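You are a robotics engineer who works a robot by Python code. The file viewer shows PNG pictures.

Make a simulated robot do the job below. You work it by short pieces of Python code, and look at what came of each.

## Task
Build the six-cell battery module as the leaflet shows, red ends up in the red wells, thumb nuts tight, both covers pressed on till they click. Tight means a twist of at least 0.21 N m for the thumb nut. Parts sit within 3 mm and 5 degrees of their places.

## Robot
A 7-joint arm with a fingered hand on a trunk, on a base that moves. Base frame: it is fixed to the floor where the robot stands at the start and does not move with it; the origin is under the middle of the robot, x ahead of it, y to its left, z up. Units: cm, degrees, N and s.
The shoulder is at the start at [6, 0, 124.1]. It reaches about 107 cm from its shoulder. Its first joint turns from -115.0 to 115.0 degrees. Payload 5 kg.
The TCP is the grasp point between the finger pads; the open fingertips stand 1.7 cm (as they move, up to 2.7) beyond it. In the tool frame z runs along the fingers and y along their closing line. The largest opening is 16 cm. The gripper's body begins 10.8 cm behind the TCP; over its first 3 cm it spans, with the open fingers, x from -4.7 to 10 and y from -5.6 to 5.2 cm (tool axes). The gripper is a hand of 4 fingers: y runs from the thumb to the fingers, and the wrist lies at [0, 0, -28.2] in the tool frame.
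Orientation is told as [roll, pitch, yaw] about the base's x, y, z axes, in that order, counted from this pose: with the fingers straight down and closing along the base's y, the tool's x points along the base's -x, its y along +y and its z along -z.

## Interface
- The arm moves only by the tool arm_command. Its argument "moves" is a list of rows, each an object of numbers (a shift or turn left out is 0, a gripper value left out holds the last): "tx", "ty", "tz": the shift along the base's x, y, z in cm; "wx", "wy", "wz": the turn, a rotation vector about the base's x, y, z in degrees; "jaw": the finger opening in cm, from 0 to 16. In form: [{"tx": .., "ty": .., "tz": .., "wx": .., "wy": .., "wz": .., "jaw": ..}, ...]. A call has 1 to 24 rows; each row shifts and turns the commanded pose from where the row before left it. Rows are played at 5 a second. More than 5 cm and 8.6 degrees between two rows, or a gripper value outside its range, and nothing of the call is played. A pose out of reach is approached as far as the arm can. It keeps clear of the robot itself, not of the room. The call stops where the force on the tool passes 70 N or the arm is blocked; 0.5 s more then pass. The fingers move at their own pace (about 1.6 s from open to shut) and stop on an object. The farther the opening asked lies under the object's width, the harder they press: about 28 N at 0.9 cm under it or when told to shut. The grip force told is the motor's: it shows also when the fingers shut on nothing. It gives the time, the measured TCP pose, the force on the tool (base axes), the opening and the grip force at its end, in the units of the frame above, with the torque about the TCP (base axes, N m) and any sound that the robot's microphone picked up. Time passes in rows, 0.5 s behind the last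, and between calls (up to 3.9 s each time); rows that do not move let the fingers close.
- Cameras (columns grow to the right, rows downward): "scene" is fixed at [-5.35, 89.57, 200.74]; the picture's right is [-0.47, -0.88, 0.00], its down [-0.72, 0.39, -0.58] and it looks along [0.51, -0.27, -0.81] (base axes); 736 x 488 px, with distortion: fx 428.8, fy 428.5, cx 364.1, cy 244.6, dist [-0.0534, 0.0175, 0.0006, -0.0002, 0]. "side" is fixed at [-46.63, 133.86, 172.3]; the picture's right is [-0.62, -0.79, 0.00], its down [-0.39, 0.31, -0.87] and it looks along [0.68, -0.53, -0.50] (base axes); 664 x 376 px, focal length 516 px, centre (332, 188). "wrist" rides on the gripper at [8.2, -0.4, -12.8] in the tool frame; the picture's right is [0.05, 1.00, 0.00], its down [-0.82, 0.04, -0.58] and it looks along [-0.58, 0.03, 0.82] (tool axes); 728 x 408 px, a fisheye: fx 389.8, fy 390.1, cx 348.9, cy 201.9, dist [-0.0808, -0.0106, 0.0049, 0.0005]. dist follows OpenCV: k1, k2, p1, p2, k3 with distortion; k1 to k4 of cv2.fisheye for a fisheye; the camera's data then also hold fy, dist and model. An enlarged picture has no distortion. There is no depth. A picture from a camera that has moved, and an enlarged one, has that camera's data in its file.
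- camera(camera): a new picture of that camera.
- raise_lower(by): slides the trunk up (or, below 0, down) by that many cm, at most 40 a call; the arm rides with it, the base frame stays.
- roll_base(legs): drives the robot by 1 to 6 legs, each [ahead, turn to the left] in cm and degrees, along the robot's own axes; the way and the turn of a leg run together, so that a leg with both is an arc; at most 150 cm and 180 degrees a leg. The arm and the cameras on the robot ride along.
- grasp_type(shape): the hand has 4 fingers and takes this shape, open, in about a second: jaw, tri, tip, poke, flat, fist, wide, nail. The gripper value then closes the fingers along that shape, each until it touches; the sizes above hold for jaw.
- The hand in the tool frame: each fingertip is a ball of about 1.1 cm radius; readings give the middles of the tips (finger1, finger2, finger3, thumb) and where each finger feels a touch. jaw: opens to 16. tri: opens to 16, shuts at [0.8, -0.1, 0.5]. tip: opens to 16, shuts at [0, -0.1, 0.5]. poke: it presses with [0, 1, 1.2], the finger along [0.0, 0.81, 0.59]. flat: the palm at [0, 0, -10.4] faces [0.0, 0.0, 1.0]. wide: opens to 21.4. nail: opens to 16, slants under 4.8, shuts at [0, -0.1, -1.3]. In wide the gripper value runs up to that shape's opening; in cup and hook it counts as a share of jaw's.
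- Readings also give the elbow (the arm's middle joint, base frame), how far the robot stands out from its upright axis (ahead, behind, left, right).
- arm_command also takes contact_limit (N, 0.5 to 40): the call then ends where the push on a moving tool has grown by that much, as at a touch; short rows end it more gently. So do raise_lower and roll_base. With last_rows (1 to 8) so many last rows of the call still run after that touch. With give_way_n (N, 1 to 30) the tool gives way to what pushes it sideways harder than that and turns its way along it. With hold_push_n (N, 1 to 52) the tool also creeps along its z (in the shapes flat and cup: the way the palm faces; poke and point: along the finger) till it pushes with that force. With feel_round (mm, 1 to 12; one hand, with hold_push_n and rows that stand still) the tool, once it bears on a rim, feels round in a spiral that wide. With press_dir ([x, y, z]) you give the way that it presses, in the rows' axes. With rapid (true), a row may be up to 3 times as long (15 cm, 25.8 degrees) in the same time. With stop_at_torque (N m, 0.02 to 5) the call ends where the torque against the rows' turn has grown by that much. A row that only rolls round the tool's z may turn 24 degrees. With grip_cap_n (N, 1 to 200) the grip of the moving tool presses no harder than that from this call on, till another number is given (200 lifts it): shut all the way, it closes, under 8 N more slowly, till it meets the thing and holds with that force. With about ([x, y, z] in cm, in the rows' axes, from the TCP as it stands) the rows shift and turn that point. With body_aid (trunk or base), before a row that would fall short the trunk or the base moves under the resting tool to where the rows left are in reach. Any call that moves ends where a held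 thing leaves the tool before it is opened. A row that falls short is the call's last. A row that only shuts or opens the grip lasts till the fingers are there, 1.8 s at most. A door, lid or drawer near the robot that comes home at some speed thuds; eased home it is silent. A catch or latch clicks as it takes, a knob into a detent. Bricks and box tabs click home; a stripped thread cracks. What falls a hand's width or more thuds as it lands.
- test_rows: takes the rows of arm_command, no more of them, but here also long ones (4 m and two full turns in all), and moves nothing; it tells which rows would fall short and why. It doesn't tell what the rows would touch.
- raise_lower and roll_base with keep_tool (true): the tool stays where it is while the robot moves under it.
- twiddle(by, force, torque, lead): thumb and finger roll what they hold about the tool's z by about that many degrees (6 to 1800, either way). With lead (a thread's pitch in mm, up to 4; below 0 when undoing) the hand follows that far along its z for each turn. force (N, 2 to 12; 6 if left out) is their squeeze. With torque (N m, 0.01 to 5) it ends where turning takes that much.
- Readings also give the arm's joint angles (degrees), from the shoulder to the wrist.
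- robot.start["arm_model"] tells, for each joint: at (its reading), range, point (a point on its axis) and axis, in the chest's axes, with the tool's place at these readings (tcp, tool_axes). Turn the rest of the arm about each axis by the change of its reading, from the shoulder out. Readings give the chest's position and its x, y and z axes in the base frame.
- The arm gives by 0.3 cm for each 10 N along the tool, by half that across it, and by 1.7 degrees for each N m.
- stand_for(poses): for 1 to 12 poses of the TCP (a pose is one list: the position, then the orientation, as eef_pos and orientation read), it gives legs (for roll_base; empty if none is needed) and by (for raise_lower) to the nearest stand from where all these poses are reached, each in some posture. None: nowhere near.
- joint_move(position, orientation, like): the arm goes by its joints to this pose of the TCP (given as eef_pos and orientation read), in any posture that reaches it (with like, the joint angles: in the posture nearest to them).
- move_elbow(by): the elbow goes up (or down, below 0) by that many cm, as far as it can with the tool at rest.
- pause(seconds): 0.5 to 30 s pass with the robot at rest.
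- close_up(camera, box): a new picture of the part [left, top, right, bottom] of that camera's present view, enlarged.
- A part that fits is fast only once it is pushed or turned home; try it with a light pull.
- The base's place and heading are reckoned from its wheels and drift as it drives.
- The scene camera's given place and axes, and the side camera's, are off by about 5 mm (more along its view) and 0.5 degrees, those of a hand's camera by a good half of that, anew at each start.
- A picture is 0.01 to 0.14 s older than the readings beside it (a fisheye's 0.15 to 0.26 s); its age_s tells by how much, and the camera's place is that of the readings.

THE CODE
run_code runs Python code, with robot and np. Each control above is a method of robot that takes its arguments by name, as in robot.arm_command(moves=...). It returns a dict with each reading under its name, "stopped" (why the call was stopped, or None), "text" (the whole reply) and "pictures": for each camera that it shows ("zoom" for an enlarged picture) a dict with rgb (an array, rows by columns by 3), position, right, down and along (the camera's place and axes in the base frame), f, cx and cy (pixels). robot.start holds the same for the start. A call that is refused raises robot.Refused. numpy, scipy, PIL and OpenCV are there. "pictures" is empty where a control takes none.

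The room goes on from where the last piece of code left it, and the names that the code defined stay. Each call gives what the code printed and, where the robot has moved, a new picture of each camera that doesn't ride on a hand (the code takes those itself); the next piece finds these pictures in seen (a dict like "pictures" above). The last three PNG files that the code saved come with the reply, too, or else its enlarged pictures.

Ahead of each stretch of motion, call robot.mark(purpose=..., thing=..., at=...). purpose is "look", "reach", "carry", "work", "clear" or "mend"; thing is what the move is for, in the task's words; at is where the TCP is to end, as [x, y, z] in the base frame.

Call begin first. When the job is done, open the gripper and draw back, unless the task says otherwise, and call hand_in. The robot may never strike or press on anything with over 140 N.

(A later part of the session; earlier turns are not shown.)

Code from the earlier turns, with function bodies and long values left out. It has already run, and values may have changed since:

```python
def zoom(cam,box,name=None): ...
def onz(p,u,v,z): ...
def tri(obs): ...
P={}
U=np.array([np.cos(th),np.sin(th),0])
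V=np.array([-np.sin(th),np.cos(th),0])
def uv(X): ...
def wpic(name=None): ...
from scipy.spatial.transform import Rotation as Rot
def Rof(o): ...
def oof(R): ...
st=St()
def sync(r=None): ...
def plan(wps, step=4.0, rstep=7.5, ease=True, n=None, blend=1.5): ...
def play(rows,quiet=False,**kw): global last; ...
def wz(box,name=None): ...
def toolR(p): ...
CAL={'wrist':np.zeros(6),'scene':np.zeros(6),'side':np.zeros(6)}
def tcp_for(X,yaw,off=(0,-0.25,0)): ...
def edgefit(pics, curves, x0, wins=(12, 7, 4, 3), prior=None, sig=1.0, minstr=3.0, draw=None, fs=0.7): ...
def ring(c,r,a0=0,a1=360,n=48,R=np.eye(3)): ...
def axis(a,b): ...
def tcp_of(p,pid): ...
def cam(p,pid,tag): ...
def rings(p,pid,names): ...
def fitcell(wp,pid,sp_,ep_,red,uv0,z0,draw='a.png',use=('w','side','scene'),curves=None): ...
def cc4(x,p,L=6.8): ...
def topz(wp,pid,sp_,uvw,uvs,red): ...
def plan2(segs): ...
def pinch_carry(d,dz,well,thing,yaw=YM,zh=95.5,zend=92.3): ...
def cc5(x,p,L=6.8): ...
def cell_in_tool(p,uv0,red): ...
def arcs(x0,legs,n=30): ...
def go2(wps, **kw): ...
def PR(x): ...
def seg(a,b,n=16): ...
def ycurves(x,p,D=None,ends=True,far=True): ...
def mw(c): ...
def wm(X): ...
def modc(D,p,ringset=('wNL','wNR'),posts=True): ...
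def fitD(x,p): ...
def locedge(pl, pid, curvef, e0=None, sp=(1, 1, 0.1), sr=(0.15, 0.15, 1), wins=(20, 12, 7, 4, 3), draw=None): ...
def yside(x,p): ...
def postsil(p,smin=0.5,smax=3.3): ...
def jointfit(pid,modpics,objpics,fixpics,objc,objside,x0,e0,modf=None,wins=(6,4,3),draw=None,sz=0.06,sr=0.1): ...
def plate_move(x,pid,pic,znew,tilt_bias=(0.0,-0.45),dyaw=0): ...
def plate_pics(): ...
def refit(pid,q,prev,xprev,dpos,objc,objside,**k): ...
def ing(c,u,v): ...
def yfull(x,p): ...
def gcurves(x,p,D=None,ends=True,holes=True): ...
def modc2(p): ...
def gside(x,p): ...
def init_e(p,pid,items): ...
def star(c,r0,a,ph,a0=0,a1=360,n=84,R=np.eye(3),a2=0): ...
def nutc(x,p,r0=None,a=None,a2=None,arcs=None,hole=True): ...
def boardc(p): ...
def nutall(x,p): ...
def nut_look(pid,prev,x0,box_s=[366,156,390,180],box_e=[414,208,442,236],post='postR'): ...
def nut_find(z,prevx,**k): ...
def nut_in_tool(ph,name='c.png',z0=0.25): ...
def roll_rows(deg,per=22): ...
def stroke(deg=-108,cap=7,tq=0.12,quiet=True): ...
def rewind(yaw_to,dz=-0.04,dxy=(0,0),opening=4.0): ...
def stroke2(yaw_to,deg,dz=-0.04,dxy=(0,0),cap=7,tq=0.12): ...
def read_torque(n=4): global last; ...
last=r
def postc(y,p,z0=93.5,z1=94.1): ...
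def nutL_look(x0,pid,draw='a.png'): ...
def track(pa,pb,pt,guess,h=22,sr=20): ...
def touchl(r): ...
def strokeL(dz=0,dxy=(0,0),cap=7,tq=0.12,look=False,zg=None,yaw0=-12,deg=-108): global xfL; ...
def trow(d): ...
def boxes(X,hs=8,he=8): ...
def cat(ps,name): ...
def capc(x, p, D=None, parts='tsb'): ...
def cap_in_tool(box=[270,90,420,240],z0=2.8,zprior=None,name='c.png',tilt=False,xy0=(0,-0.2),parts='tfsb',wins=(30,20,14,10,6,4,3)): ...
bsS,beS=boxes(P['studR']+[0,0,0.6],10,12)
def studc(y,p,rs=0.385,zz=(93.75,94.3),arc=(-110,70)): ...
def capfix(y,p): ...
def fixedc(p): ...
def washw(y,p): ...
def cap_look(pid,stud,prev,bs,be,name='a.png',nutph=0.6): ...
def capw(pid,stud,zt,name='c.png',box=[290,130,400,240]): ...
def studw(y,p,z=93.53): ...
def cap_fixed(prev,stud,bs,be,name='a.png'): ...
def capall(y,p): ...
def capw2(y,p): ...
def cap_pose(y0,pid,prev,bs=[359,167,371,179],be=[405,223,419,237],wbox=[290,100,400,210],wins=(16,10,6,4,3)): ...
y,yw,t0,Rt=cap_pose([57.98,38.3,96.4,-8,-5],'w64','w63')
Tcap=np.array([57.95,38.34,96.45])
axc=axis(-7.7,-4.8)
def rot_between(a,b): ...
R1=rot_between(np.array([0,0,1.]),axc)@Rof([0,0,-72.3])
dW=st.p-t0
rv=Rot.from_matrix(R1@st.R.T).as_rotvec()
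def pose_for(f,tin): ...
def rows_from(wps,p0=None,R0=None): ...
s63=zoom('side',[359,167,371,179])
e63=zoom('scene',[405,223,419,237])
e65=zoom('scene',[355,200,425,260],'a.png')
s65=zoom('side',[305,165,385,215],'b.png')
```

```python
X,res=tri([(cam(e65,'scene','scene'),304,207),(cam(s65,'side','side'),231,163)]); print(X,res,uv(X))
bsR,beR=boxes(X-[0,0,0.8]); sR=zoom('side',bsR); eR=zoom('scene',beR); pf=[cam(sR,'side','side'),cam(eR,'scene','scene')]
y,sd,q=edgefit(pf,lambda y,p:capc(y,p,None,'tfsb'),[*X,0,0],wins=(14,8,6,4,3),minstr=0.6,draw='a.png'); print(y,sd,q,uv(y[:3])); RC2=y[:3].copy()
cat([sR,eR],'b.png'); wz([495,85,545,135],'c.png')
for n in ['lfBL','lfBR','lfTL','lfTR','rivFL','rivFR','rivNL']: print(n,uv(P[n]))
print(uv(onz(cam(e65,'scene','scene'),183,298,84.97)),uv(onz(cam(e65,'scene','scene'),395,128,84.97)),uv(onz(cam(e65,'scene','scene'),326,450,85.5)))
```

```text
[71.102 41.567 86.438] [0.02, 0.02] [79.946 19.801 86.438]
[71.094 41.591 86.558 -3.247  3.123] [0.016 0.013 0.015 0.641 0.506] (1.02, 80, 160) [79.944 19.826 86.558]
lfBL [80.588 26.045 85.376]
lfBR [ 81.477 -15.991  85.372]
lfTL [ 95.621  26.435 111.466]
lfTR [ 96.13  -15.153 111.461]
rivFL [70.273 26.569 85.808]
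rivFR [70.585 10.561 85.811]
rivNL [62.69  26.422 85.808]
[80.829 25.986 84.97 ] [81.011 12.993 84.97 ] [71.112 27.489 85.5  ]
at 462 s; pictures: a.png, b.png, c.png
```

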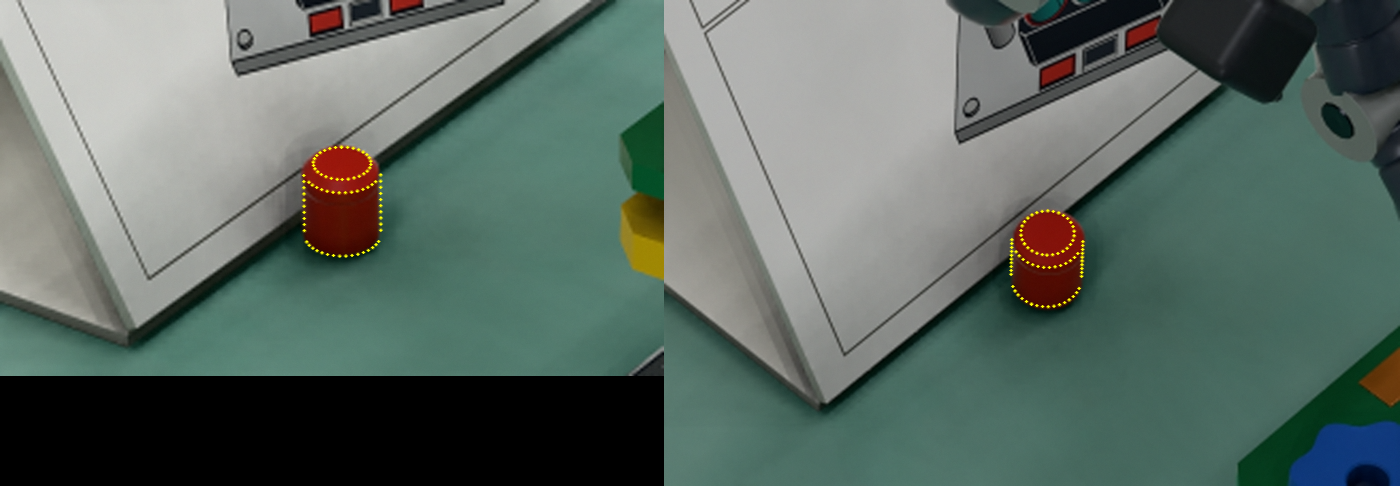

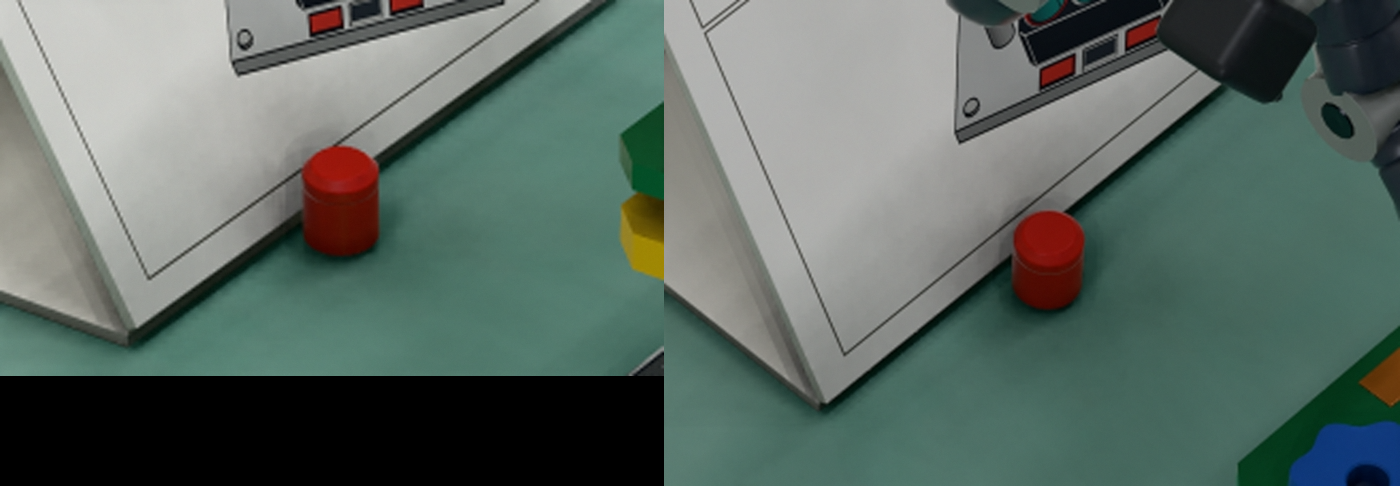

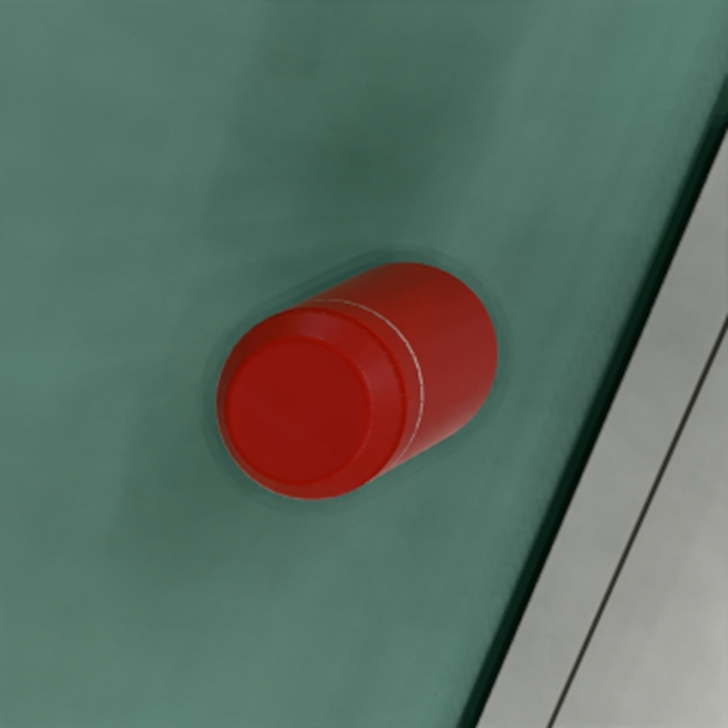

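```python
y,sd,q=edgefit(pf,lambda y,p:capc([*y,86.75,0,0],p,None,'tfsb'),RC2[:2]+[-0.15,0.1],wins=(14,8,6,4,3),minstr=0.6); print(y,q,uv([*y,86.75]))
w=wz([200,40,480,270]); 
def fixedc2(p):
    return fixedc(p)+[ring([*P['studR'][:2],93.53],1.15,0,360,30),ring([*P['studB'][:2],93.53],1.15,0,360,30)]
e=locedge([w],'w65',fixedc2,CAL['w64'].copy(),wins=(20,14,10,7,4,3),sr=(.1,.1,1),draw='b.png'); t0=tcp_of(w,'w65'); print(t0,last['eef_pos'])
wb=wz([495,85,545,135]); c=cam(wb,'w65','w'); X=onz(c,297,410,86.75); print(X,uv(X))
yw,sd,q=edgefit([c],lambda y,p:capc([*y,0,0],p,None,'tfsb'),X,wins=(14,8,6,4,3),minstr=0.6,draw='c.png'); print(yw,q,uv(yw))
print('leaflet edge',uv(onz(c,728,125,84.95)),uv(onz(c,470,728,84.95)), 'white edge',uv(onz(c,728,150,85.15)))
```

```text
[70.931 41.739] (1.61, 58, 160) [79.83  20.015 86.75 ]
w65 [ 1.131  0.547  0.203 -0.246  0.541 -0.371] [0.016 0.009 0.019 0.142 0.212 0.058] (0.49, 201, 254)
[58.888 37.652 97.964] [57.58, 37.0, 97.81]
[68.853 40.23  86.75 ] [77.41  19.153 86.75 ]
[68.535 40.381 87.489] (1.58, 22, 66) [77.148 19.388 87.489]
leaflet edge [80.883 21.381 84.95 ] [80.945 15.317 84.95 ] white edge [80.871 21.226 85.15 ]
at 462 s; pictures: b.png, c.png
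```

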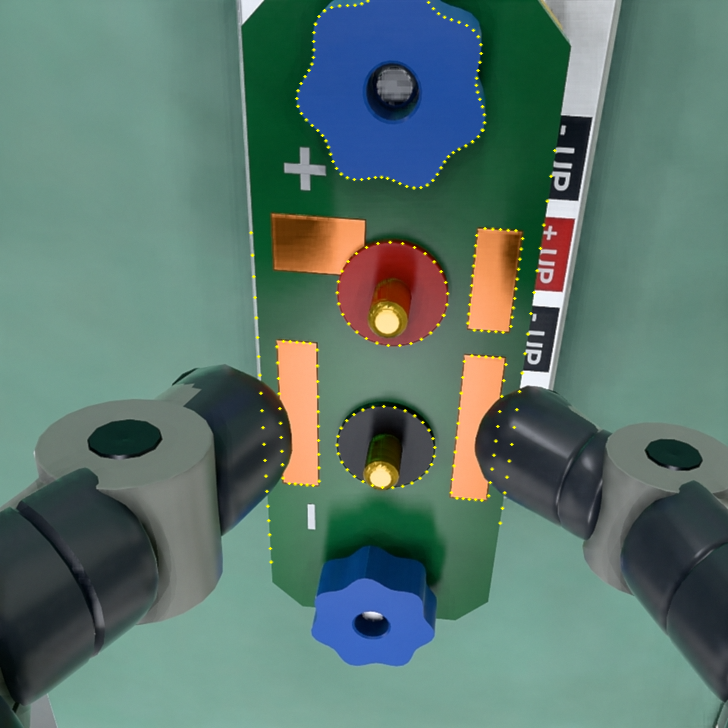

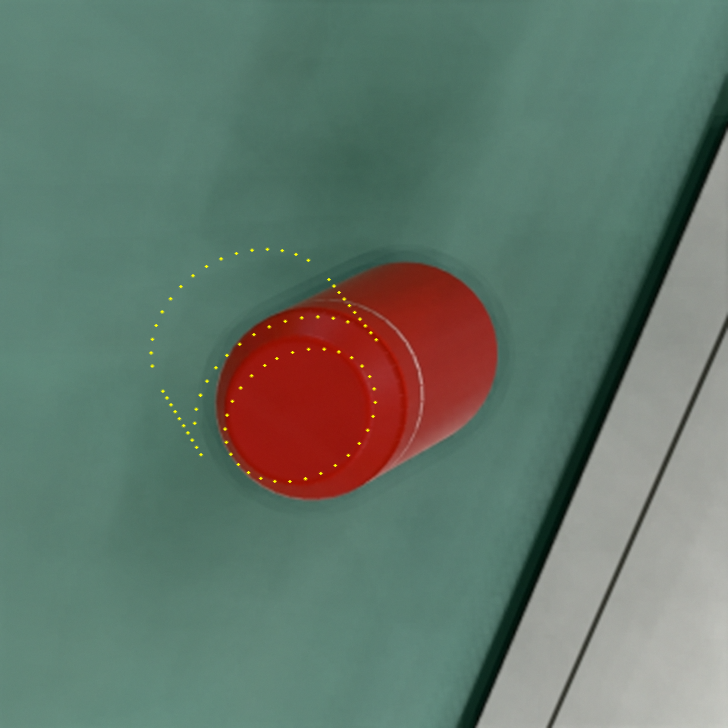

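```python
last=robot.pause(seconds=1.0); print(last['text'])
e65=zoom('scene',[355,200,425,260],'a.png'); s65=zoom('side',[305,165,385,215],'b.png'); w65=wpic('c.png'); print(w65.get('age_s'))
```

```text
time_s: 462.9
eef_pos: [57.58, 37.0, 97.8]
orientation: [-5.1, -2.2, -72.6]
contact_force: [0.4, -0.3, -0.1]
mean force: [0.09, 0.1, -0.17]
moment: [0.02, 0.0, -0.02]
finger_gap: 3.15
grip_force: 0.1
shape: tip
fingertips: [[3.04, 12.48, -1.55], [0.0, 2.7, 0.66], [-2.95, 12.36, -1.46], [0.09, -2.87, 0.42]]
joint angles: [25.7, 23.7, -22.5, 128.9, -0.8, 38.6, -39.4]
elbow: [37.47, 45.33, 158.03]
trunk travel left (down, up): [-84.9, 14.1]
robot x, y, heading: [14.64, 37.57, 42.6]
stands out: [46.0, 30.2, 34.5, 38.9]
chest position: [14.53, 37.45, 123.97]
chest axes: [[0.739, 0.6737, 0.0], [-0.6737, 0.739, 0.0], [0.0001, 0.0, 1.0]]
0.208
at 463 s; pictures: scene, side, a.png, b.png, c.png
```

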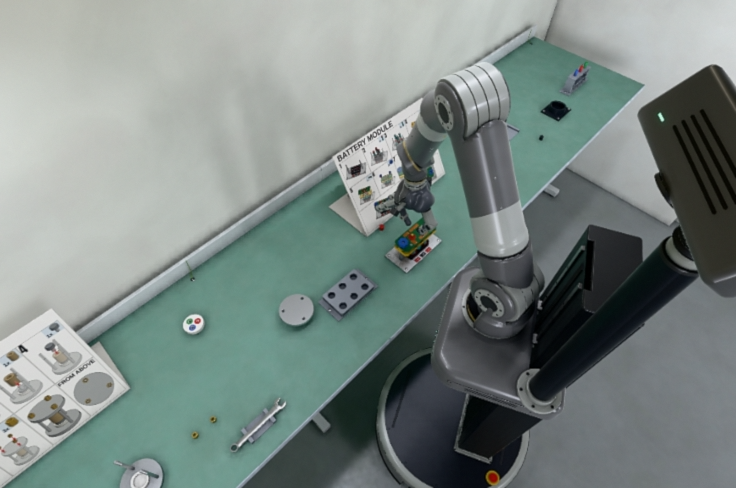

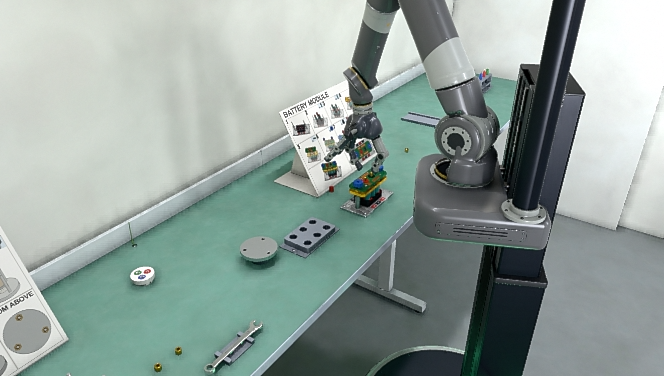

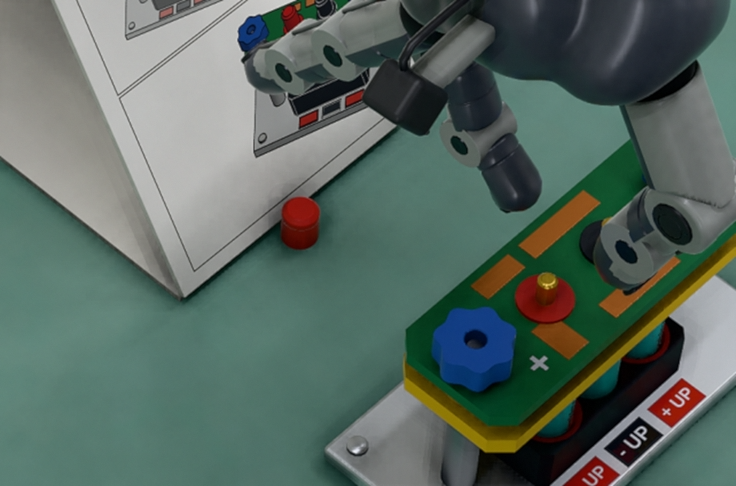

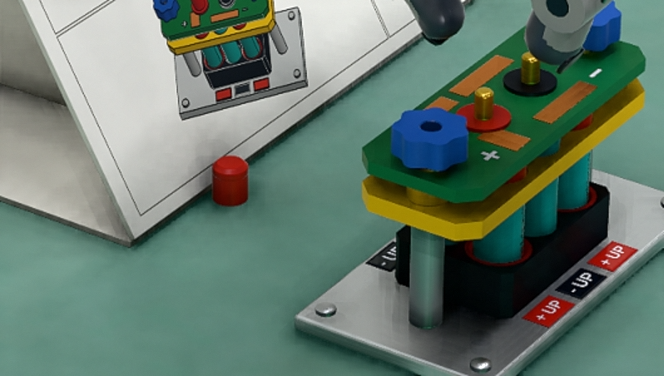

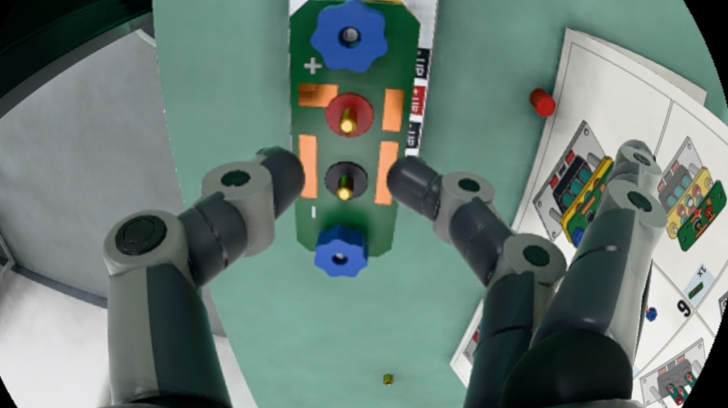

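```python
bsR,beR=boxes(np.array([70.9,41.9,86.0])); sR=zoom('side',bsR); eR=zoom('scene',beR); pf=[cam(sR,'side','side'),cam(eR,'scene','scene')]
y,sd,q=edgefit(pf,lambda y,p:capc([*y,0,0],p,None,'tfsb'),[70.9,41.9,86.7],wins=(14,8,6,4,3),minstr=0.6,draw='a.png'); print(y,q,uv(y))
wb=wz([517,75,572,130],'b.png'); c=cam(wb,'w65','w')
yw,sd,q=edgefit([c],lambda y,p:capc([*y,86.75,0,0],p,None,'tfsb'),y[:2],wins=(30,20,14,8,6,4,3),minstr=0.6,draw='c.png'); print(yw,q,uv([*yw,86.75]))
print(U,V,np.degrees(np.arctan2(U[1],U[0])))
```

```text
[70.96  41.769 86.639] (0.49, 125, 160) [79.866 20.035 86.639]
[70.901 41.758] (0.77, 48, 80) [79.806 20.041 86.75 ]
[0.959 0.282 0.   ] [-0.282  0.959  0.   ] 16.4
at 463 s; pictures: a.png, b.png, c.png
```

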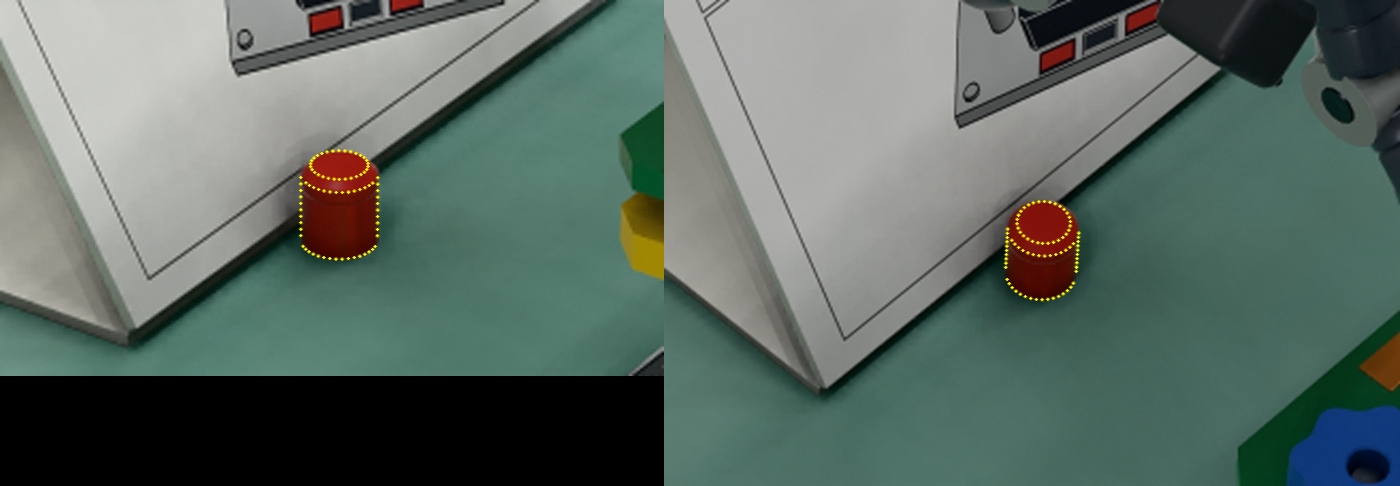

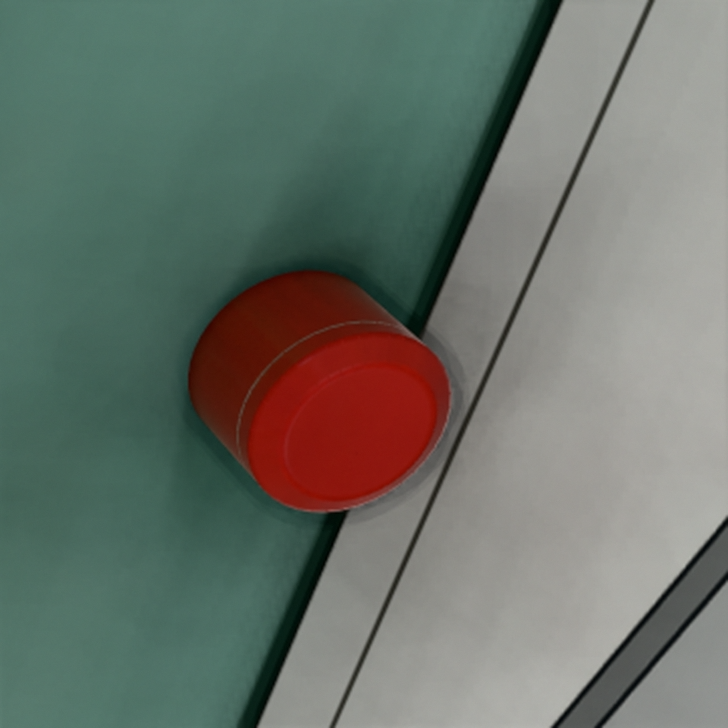

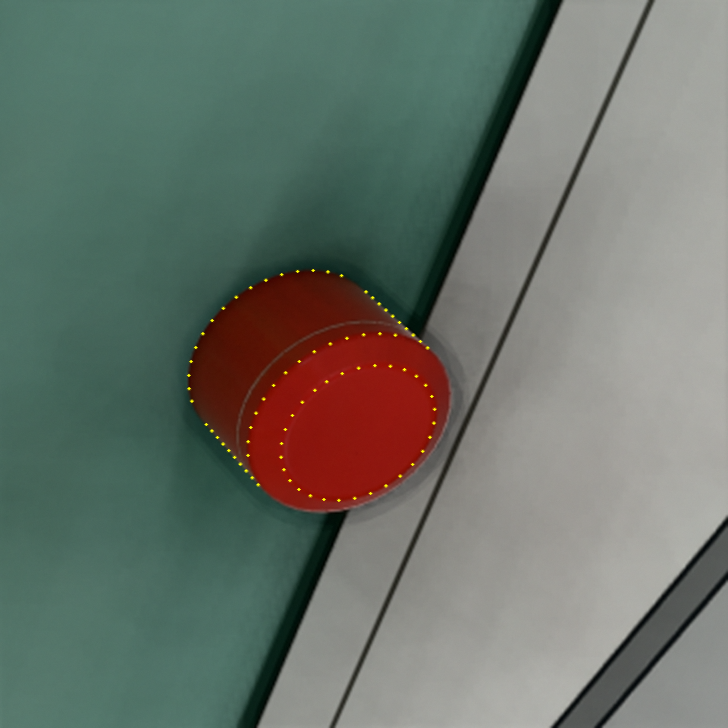

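```python
for z in (84.95,85.15,85.35): print(z,uv(onz(c,563,0,z)),uv(onz(c,257,728,z)))
RC2=np.array([*yw,86.75])
# picture of the hand from the side camera for its outline
s=zoom('side',[320,100,400,180],'a.png'); e=zoom('scene',[365,165,455,235],'b.png')
```

```text
84.95 [80.861 23.21  84.95 ] [80.982 16.403 84.95 ]
85.15 [80.758 23.25  85.15 ] [80.879 16.496 85.15 ]
85.35 [80.656 23.29  85.35 ] [80.775 16.59  85.35 ]
at 463 s; pictures: a.png, b.png
```

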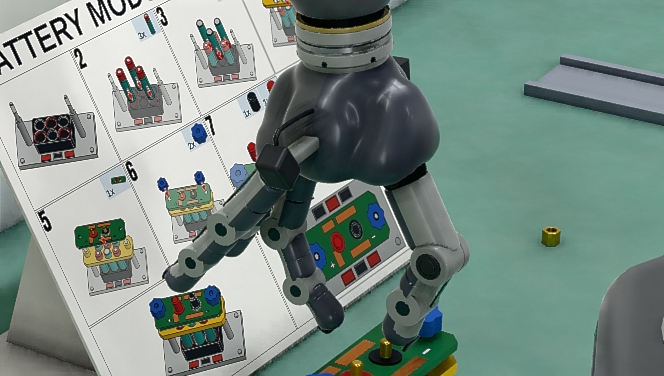

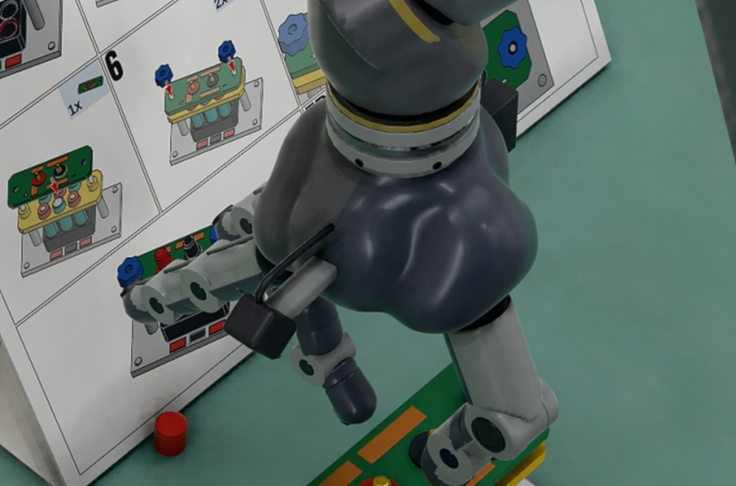

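```python
sync(last); st.jaw=3.3
OFFC=np.array([1.15,0.55,0.1])
Tc=tcp_for(RC2-OFFC,17.0,(0,-0.13,0)); Tc[2]=86.9
robot.mark(purpose='mend',thing='red cover',at=[float(v) for v in Tc])
hov=Tc-0.15*U; hov[2]=89.4
p0=st.p.copy(); a=p0+(hov-p0)*0.1; a[2]=99.6; m=p0+(hov-p0)*0.55; m[2]=100; m2=hov-0.8*U; m2[2]=96.5
wps=[(a,[-3,-1,-58],3.2),(m,[0,0,-10],3.0),(m2,[0,0,17],2.8),(hov,[0,0,17],2.8)]
rows=plan(wps,step=3.2,blend=2.0); print(len(rows),robot.test_rows(moves=rows+[dict(tz=-2.6)])['text'])
# clearance of the spare fingers and thumb from the leaflet along the way
pp,RR=st.p.copy(),st.R.copy(); pts=np.array([[-3,12.5,-1.5],[3,12.5,-1.5],[-3,9.5,-5],[-3,6,-8],[0,-3,0.5],[0,2.6,0.6],[0,-7,-4],[-4.7,0,-11],[10,0,-11.5]])
for w in rows:
    pp=pp+[w['tx'],w['ty'],w['tz']]; RR=Rot.from_rotvec(np.radians([w['wx'],w['wy'],w['wz']])).as_matrix()@RR
    Q=np.array([uv(pp+OFFC+RR@q) for q in pts]); g=(80.8+(Q[:,2]-85.25)*0.577-Q[:,0])*0.866; g=np.where(Q[:,1]>26,np.hypot(np.maximum(g,0),Q[:,1]-26),g)
    print(uv(pp+OFFC).round(1),round(oof(RR)[2]),g.round(1))
```

```text
16 every row is in reach
fingertips at the last pose, as now bent (base frame): [[63.0, 52.4, 88.5], [68.8, 43.9, 86.2], [68.8, 54.1, 88.5], [70.4, 38.6, 86.5]]
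[67.3 19.5 98.4] -69 [ 7.5  7.8 11.7 16.1 20.8 15.7 26.3 22.7 24.1]
[67.9 19.5 99.3] -62 [ 7.4  8.4 11.6 16.  20.6 15.6 26.1 22.3 25.3]
[68.7 19.5 99.7] -54 [ 7.1  8.8 11.2 15.6 20.  15.3 25.5 21.5 26.1]
[69.5 19.6 99.8] -47 [ 6.6  9.2 10.7 14.9 19.2 14.7 24.5 20.4 26.4]
[70.4 19.6 99.9] -40 [ 6.4  9.8 10.3 14.3 18.3 14.1 23.4 19.3 26.7]
[71.3 19.7 99.9] -33 [ 6.3 10.6 10.  13.8 17.3 13.6 22.2 18.2 26.9]
[ 72.1  19.7 100. ] -25 [ 6.5 11.4  9.8 13.3 16.4 13.1 20.9 17.2 27. ]
[ 73.   19.8 100. ] -18 [ 7.  12.3  9.8 13.  15.4 12.6 19.6 16.2 27. ]
[ 73.9  19.8 100. ] -11 [ 7.7 13.1  9.8 12.6 14.3 12.  18.1 15.2 26.8]
[75.1 19.9 99.2] -3 [ 8.  13.2  9.4 11.7 12.5 10.8 16.  13.6 25.8]
[76.5 20.  98.3] 4 [ 8.3 13.1  8.9 10.6 10.6  9.5 13.6 11.8 24.5]
[77.8 20.1 97.4] 11 [ 8.6 12.9  8.5  9.6  8.6  8.1 11.2 10.1 23. ]
[78.9 20.2 95.8] 17 [ 8.5 12.3  7.9  8.4  6.7  6.7  8.9  8.4 21.4]
[79.3 20.2 92.9] 17 [ 7.5 10.9  6.3  6.6  4.9  4.9  7.1  6.6 19.6]
[79.5 20.2 90.6] 17 [ 7.   9.8  5.3  5.2  3.5  3.5  5.7  5.2 18.2]
[79.7 20.2 89.5] 17 [ 6.8  9.3  4.8  4.6  2.8  2.8  5.1  4.5 17.5]
at 463 s; pictures: scene, side
```

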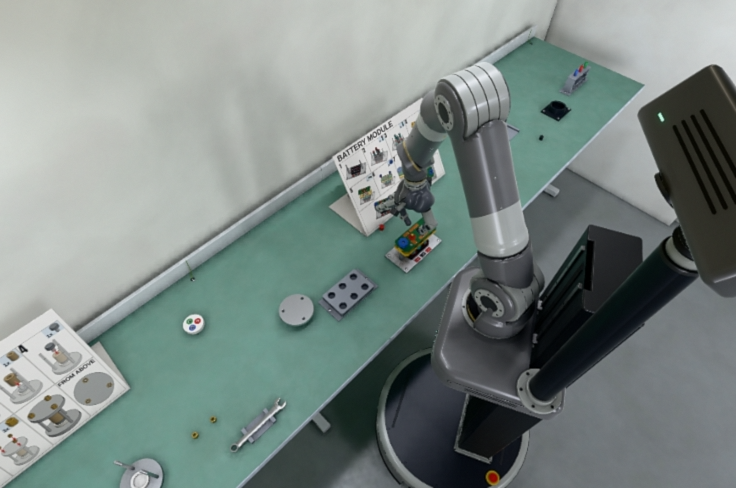

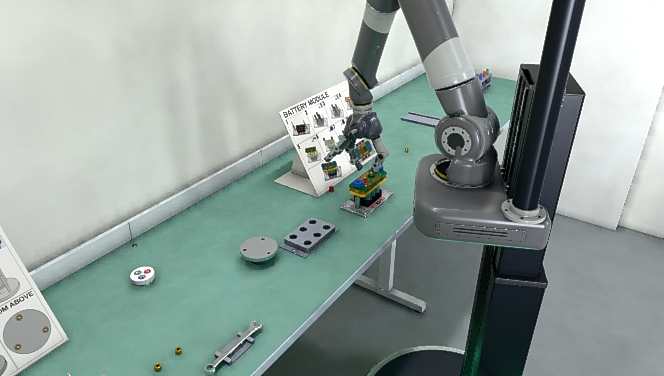

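```python
r=go2(wps,step=3.2,blend=2.0)
t,y,wb=cap_in_tool(xy0=(-0.15,-0.15),z0=2.7,zprior=(86.68,0.03))
s=zoom('side',[305,165,365,205],'a.png')
```

```text
{'stopped': None, 'time_s': 466.6, 'eef_pos': [69.46, 41.3, 89.47], 'orientation': [0.1, -0.2, 16.9], 'contact_force': [-1.0, -1.3, -0.1], 'moment': [0.0, 0.0, 0.01], 'finger_gap': 2.83, 'grip_force': 0.1, 'fingertips': [[3.04, 12.48, -1.55], [-0.07, 2.54, 0.73], [-2.98, 12.58, -1.46], [0.02, -2.66, 0.43]], 'joint angles': [44.4, 41.4, 2.1, 110.6, -11.0, 32.3, -113.2]}
  > joints allow a turn about the tool's z of: [360.0, -90.0]
  meas-cmd [-0.109  0.01   0.07 ] [ 0.154 -0.162 -0.1  ]
cap in tool [-0.313 -0.204  2.693] frame [69.972 41.227 86.702] [0.015 0.006 0.032] (0.44, 57, 81) tcp [69.611 41.326 89.394]
at 467 s; pictures: scene, side, c.png, a.png
```

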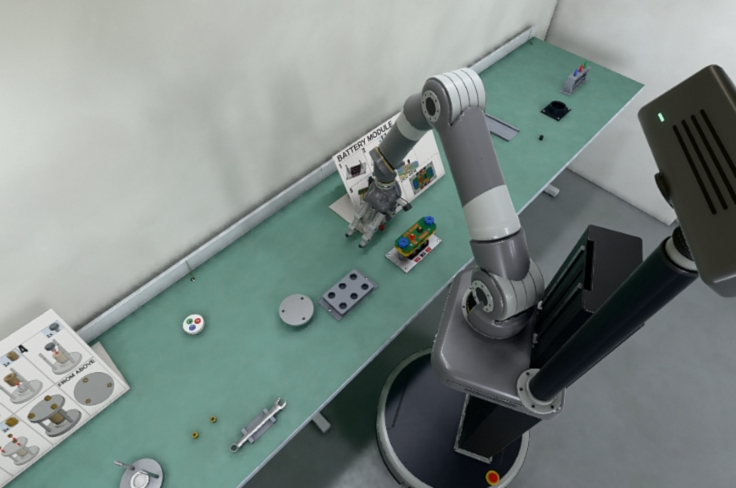

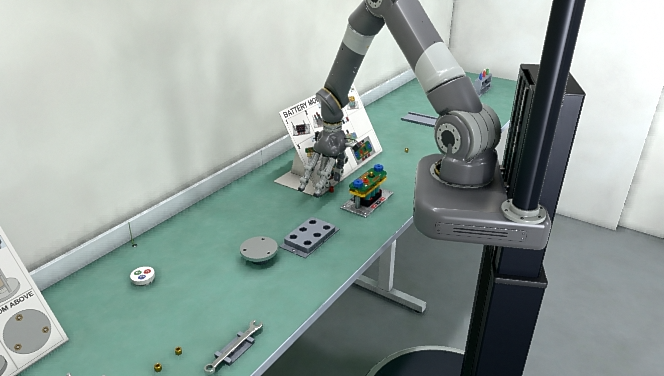

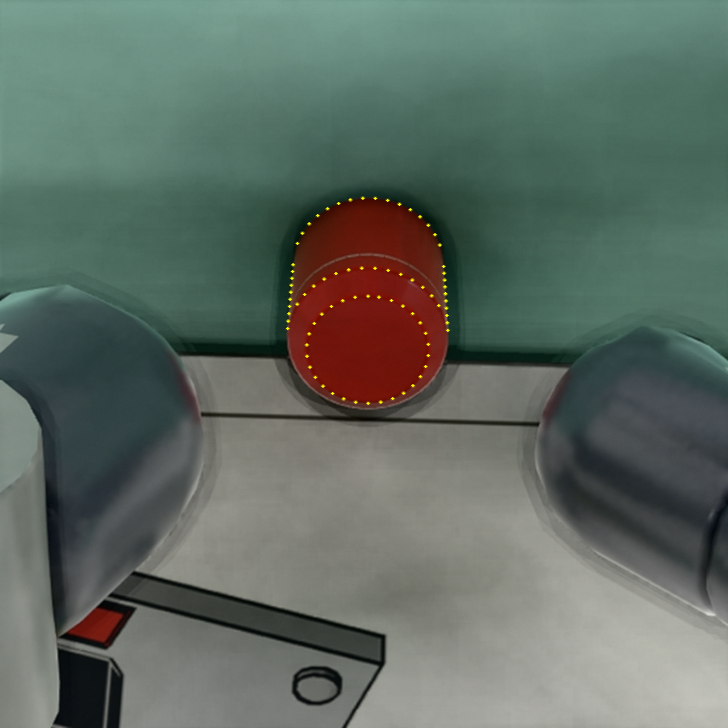

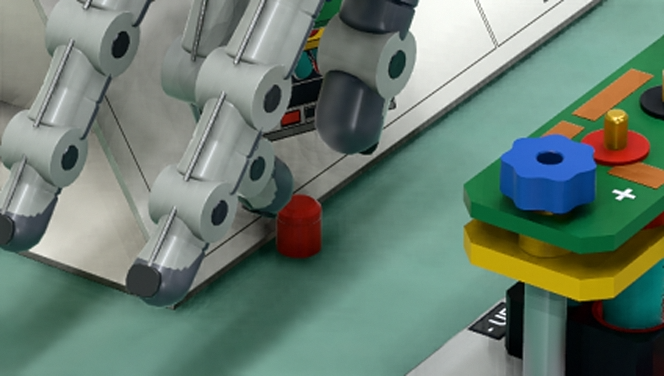

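```python
d=Rof([0,0,17])@np.array([-0.28,-0.08,0]); print(d)
rows=[dict(tx=d[0]*0.5,ty=d[1]*0.5,tz=-0.5)]*2+[dict(tz=-0.45)]*2+[dict(tz=-0.25)]+[dict(tz=-0.1)]*7
r=play(rows,contact_limit=2.2)
t,y,wb=cap_in_tool(box=[290,130,400,240],z0=0.1,xy0=(0,-0.13))
```

```text
[0.291 0.005 0.   ]
{'stopped': "stopped in row 12: the force on the tool changed by as much as was asked; the commanded pose now lies on the row's line, as far along as the tool got", 'time_s': 469.4, 'eef_pos': [69.71, 41.35, 86.79], 'orientation': [0.1, -0.2, 16.9], 'contact_force': [-0.3, -0.1, 0.5], 'moment': [-0.03, 0.03, 0.02], 'finger_gap': 2.76, 'grip_force': 0.1, 'fingertips': [[3.04, 12.48, -1.55], [0.02, 2.37, 0.6], [-2.98, 12.58, -1.46], [0.02, -2.66, 0.43]], 'joint angles': [44.4, 44.8, 2.1, 109.3, -10.7, 29.8, -112.2]}
  > touch: [-, [-0.88, 2.42, 1.21], -, [-0.53, -2.7, 1.26]]
  > joints allow a turn about the tool's z of: [360.0, -90.0]
  > stopped in row 12: the force on the tool changed by as much as was asked; the commanded pose now lies on the row's line, as far along as the tool got
  meas-cmd [-0.15   0.054  0.24 ] [ 0.154 -0.162 -0.1  ]
cap in tool [-0.024 -0.079  0.081] frame [69.925 41.277 86.658] [0.011 0.004 0.021] (0.48, 49, 80) tcp [69.879 41.346 86.739]
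at 469 s; pictures: scene, side, c.png
```

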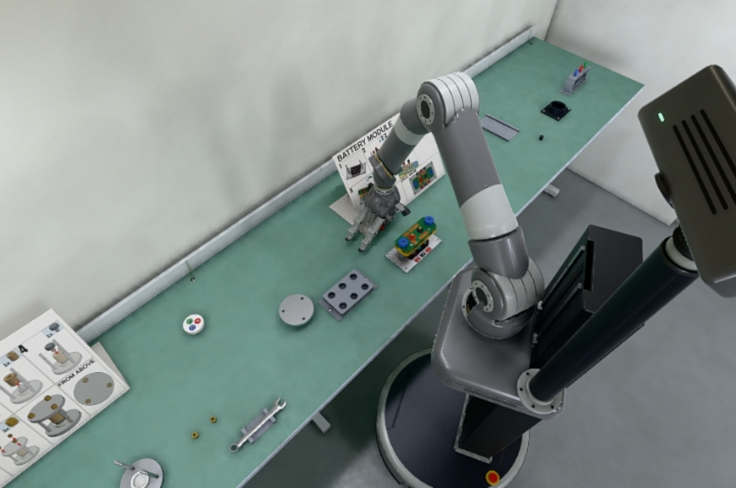

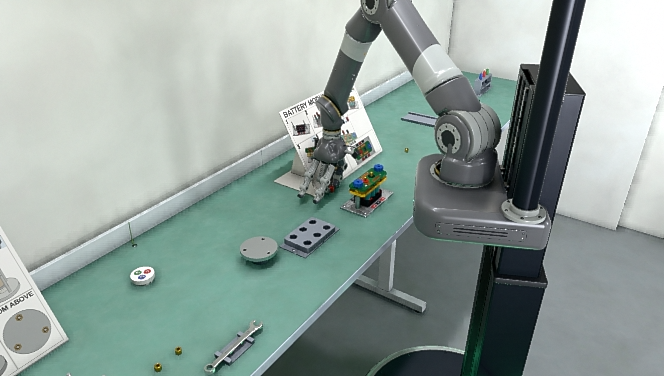

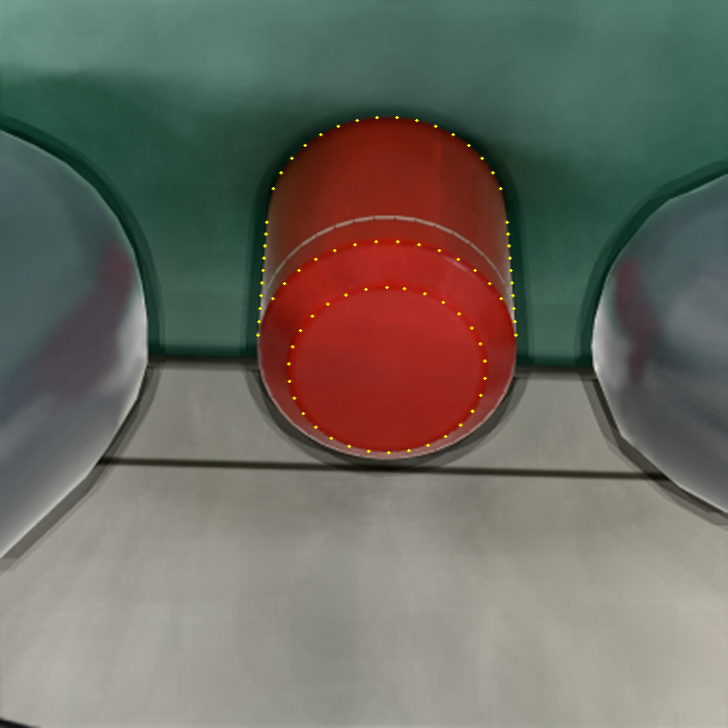

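```python
r=play([dict(tx=-0.025,ty=-0.007,tz=0.03),dict(jaw=0.6),dict(),dict()],grip_cap_n=4)
t,y,wb=cap_in_tool(box=[290,130,400,240],z0=0.1,xy0=(0,-0.13),parts='tfb',wins=(14,10,6,4,3))
t,y,wb=cap_in_tool(box=[290,130,400,240],z0=t[2],xy0=t[:2],tilt=True,name='b.png',wins=(6,4,3),parts='tfb')
```

```text
{'stopped': None, 'time_s': 470.7, 'eef_pos': [69.95, 41.37, 86.92], 'orientation': [0.1, -0.2, 16.8], 'contact_force': [-1.9, -0.2, 1.4], 'moment': [-0.01, 0.0, -0.01], 'finger_gap': 1.5, 'grip_force': 2.7, 'fingertips': [[2.99, 11.28, -0.6], [-0.06, 1.72, 0.72], [-3.07, 11.5, -0.68], [-0.03, -1.89, 0.34]], 'joint angles': [44.3, 44.8, 2.1, 109.3, -10.7, 29.9, -112.1]}
  > mean force: [-1.23, -0.57, 1.07]
  > touch: [-, [-0.11, 0.85, 0.56], -, [-0.3, -1.13, 0.58]]
  > joints allow a turn about the tool's z of: [360.0, -90.0]
  meas-cmd [0.265 0.027 0.1  ] [ 0.   0.  -0.1]
cap in tool [-0.    -0.152  0.041] frame [69.858 41.282 86.73 ] [0.014 0.005 0.026] (0.78, 36, 60) tcp [69.814 41.428 86.771]
cap in tool [-0.051 -0.153  0.112] frame [69.907 41.296 86.659  0.696  0.103] [0.015 0.006 0.026 0.139 0.164] (0.27, 48, 60) tcp [69.814 41.428 86.771]
at 471 s; pictures: scene, side, c.png, b.png
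```

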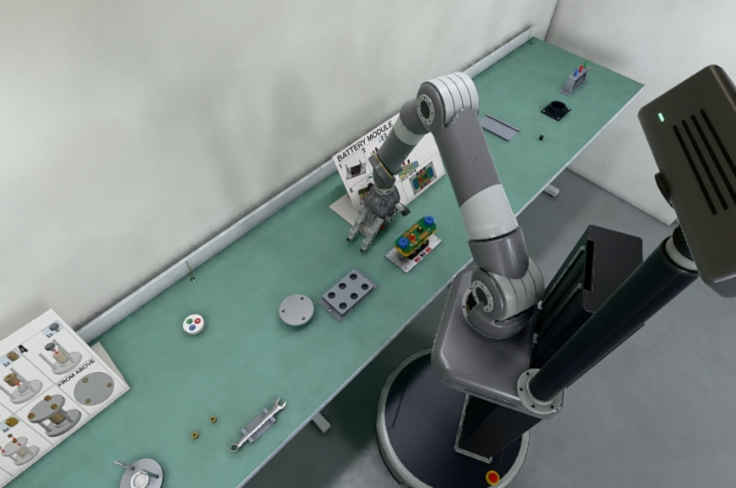

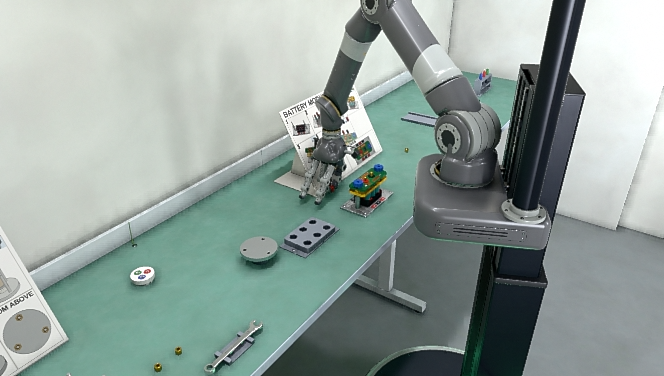

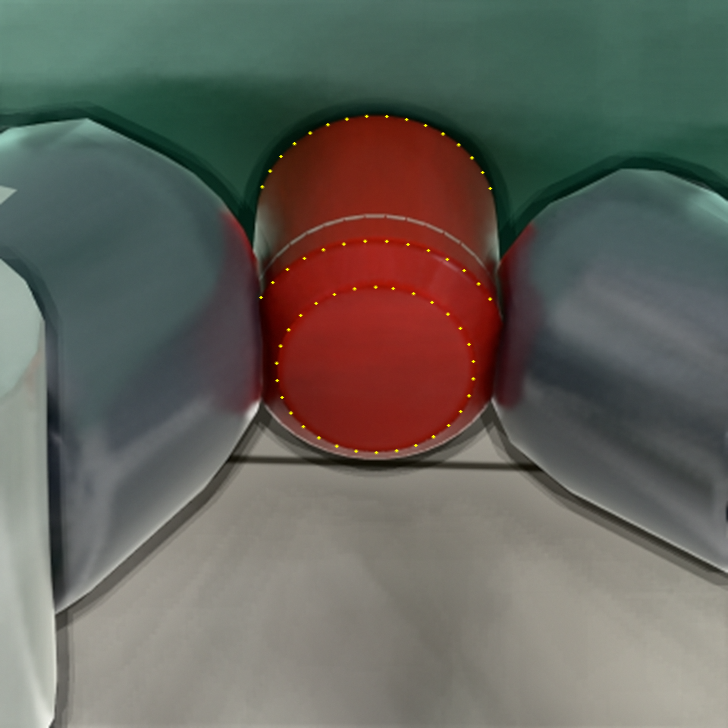

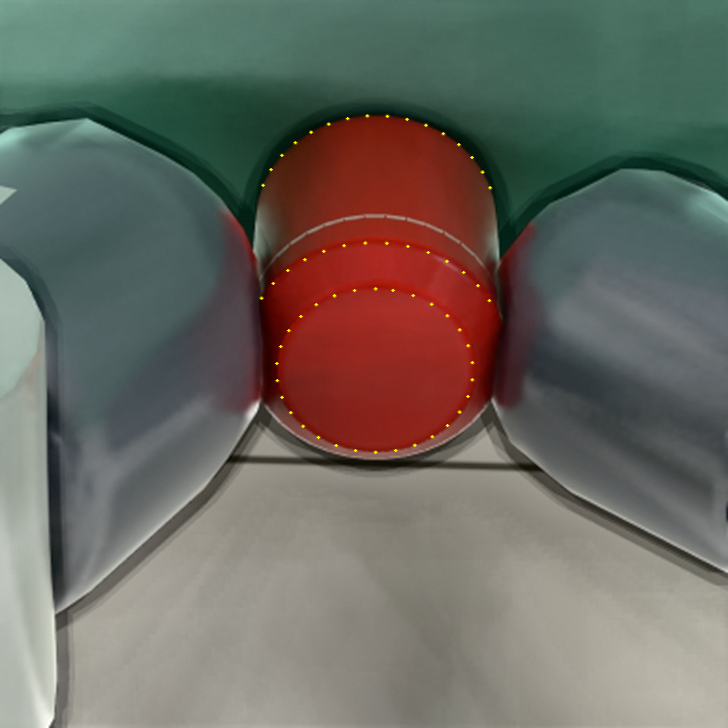

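```python
offC=np.array([-0.03,-0.15,0.09]); OFFS=np.array([1.28,0.66,0.08])
Tp=tcp_for(P['studR']-OFFS,-72.3,offC); Tp[2]=97.2
robot.mark(purpose='carry',thing='red cover',at=[float(Tp[0]),float(Tp[1]),95.5])
p0=st.p.copy()
a=p0+[0,0,1.4]-0.3*U; b=p0-1.2*U; b[2]=96; m=p0+(Tp-p0)*0.45; m[2]=100; c_=Tp+(p0-Tp)*0.08; c_[2]=99.4
rows=plan2([([(a,[0,0,17])],dict(n=3,ease=False)),([(b,[0,0,17]),(m,[0,0,-10]),(c_,[0,0,-66]),(Tp,[0,0,-72.3])],dict(step=3.2,blend=2.0))])
l=rows[-1]; rows=rows[:-1]+[{k:v*0.8 for k,v in l.items()},{k:v*0.2 for k,v in l.items()}]
tr=robot.test_rows(moves=rows[:24])['text']; print(len(rows),tr)
if len(rows)<=24 and tr.startswith('every'): r=play(rows)
def cap_pose(y0,pid,prev,stud,bs,be,wbox=[290,120,400,230],wins=(16,10,6,4,3)):
    s=zoom('side',bs); e=zoom('scene',be); pf=[cam(s,'side','side'),cam(e,'scene','scene')]
    y,sd,q=edgefit(pf,capfix,y0,wins=wins,minstr=0.8,draw='a.png'); print('fixed',y,q,'bottom rel',y[:3]-axis(y[3],y[4])*1.8-stud)
    w=wz([200,40,480,270]); e=locedge([w],pid,fixedc,CAL[prev].copy(),wins=(20,14,10,7,4,3),draw='b.png'); t0=tcp_of(w,pid); Rt=toolR(w)
    wb=wz(wbox); c=cam(wb,pid,'w'); X0=t0+Rt@offC
    yw,sd,q=edgefit([c],lambda y,p:capc(y,p,None,'tfb'),[*X0,0,0],wins=(10,6,4,3),minstr=0.8,draw='c.png',prior=lambda z:[(z[2]-y[2])/0.005]); print('wrist',yw,q,'bottom rel',yw[:3]-axis(yw[3],yw[4])*1.8-stud)
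    print('tcp',t0,'top in tool',Rt.T@(yw[:3]-t0),'axis in tool',Rt.T@axis(yw[3],yw[4]))
    return y,yw,t0,Rt
y,yw,t0,Rt=cap_pose([58.125,38.425,97.15,0,0],'w66','w62',P['studR'],bsS,beS)
```

```text
20 every row is in reach
fingertips at the last pose, as now bent (base frame): [[67.0, 44.1, 97.9], [58.8, 38.3, 96.7], [69.0, 38.4, 98.0], [55.3, 37.2, 96.9]]
{'stopped': None, 'time_s': 475.2, 'eef_pos': [57.13, 37.75, 97.26], 'orientation': [0.1, -0.1, -71.9], 'contact_force': [-0.8, 0.8, -1.0], 'moment': [-0.01, -0.02, -0.01], 'finger_gap': 1.51, 'grip_force': 3.1, 'fingertips': [[2.94, 10.77, -0.16], [-0.06, 1.72, 0.72], [-2.96, 11.17, -0.42], [-0.03, -1.89, 0.34]], 'joint angles': [32.4, 21.3, -16.8, 133.0, 5.3, 31.3, -43.6]}
  > touch: [-, [-0.03, 0.79, 0.62], -, [0.09, -0.83, 0.42]]
  > joints allow a turn about the tool's z of: [320.0, -180.0]
  meas-cmd [ 0.151 -0.089  0.06 ] [-0.064 -0.126  0.4  ]
fixed [58.338 38.219 97.169  0.489 -1.203] (0.5, 108, 140) bottom rel [ 0.197 -0.169  0.59 ]
w66 [ 1.27   0.4    0.134 -0.016  0.178 -0.381] [0.013 0.008 0.02  0.078 0.214 0.091] (0.42, 122, 173)
wrist [58.413 37.971 96.921 -0.132 -2.134] (0.46, 40, 61) bottom rel [ 0.292 -0.387  0.342]
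tcp [58.485 38.266 97.363] top in tool [-0.258 -0.161  0.441] axis in tool [-0.036 -0.011 -0.999]
at 475 s; pictures: scene, side, a.png, b.png, c.png
```

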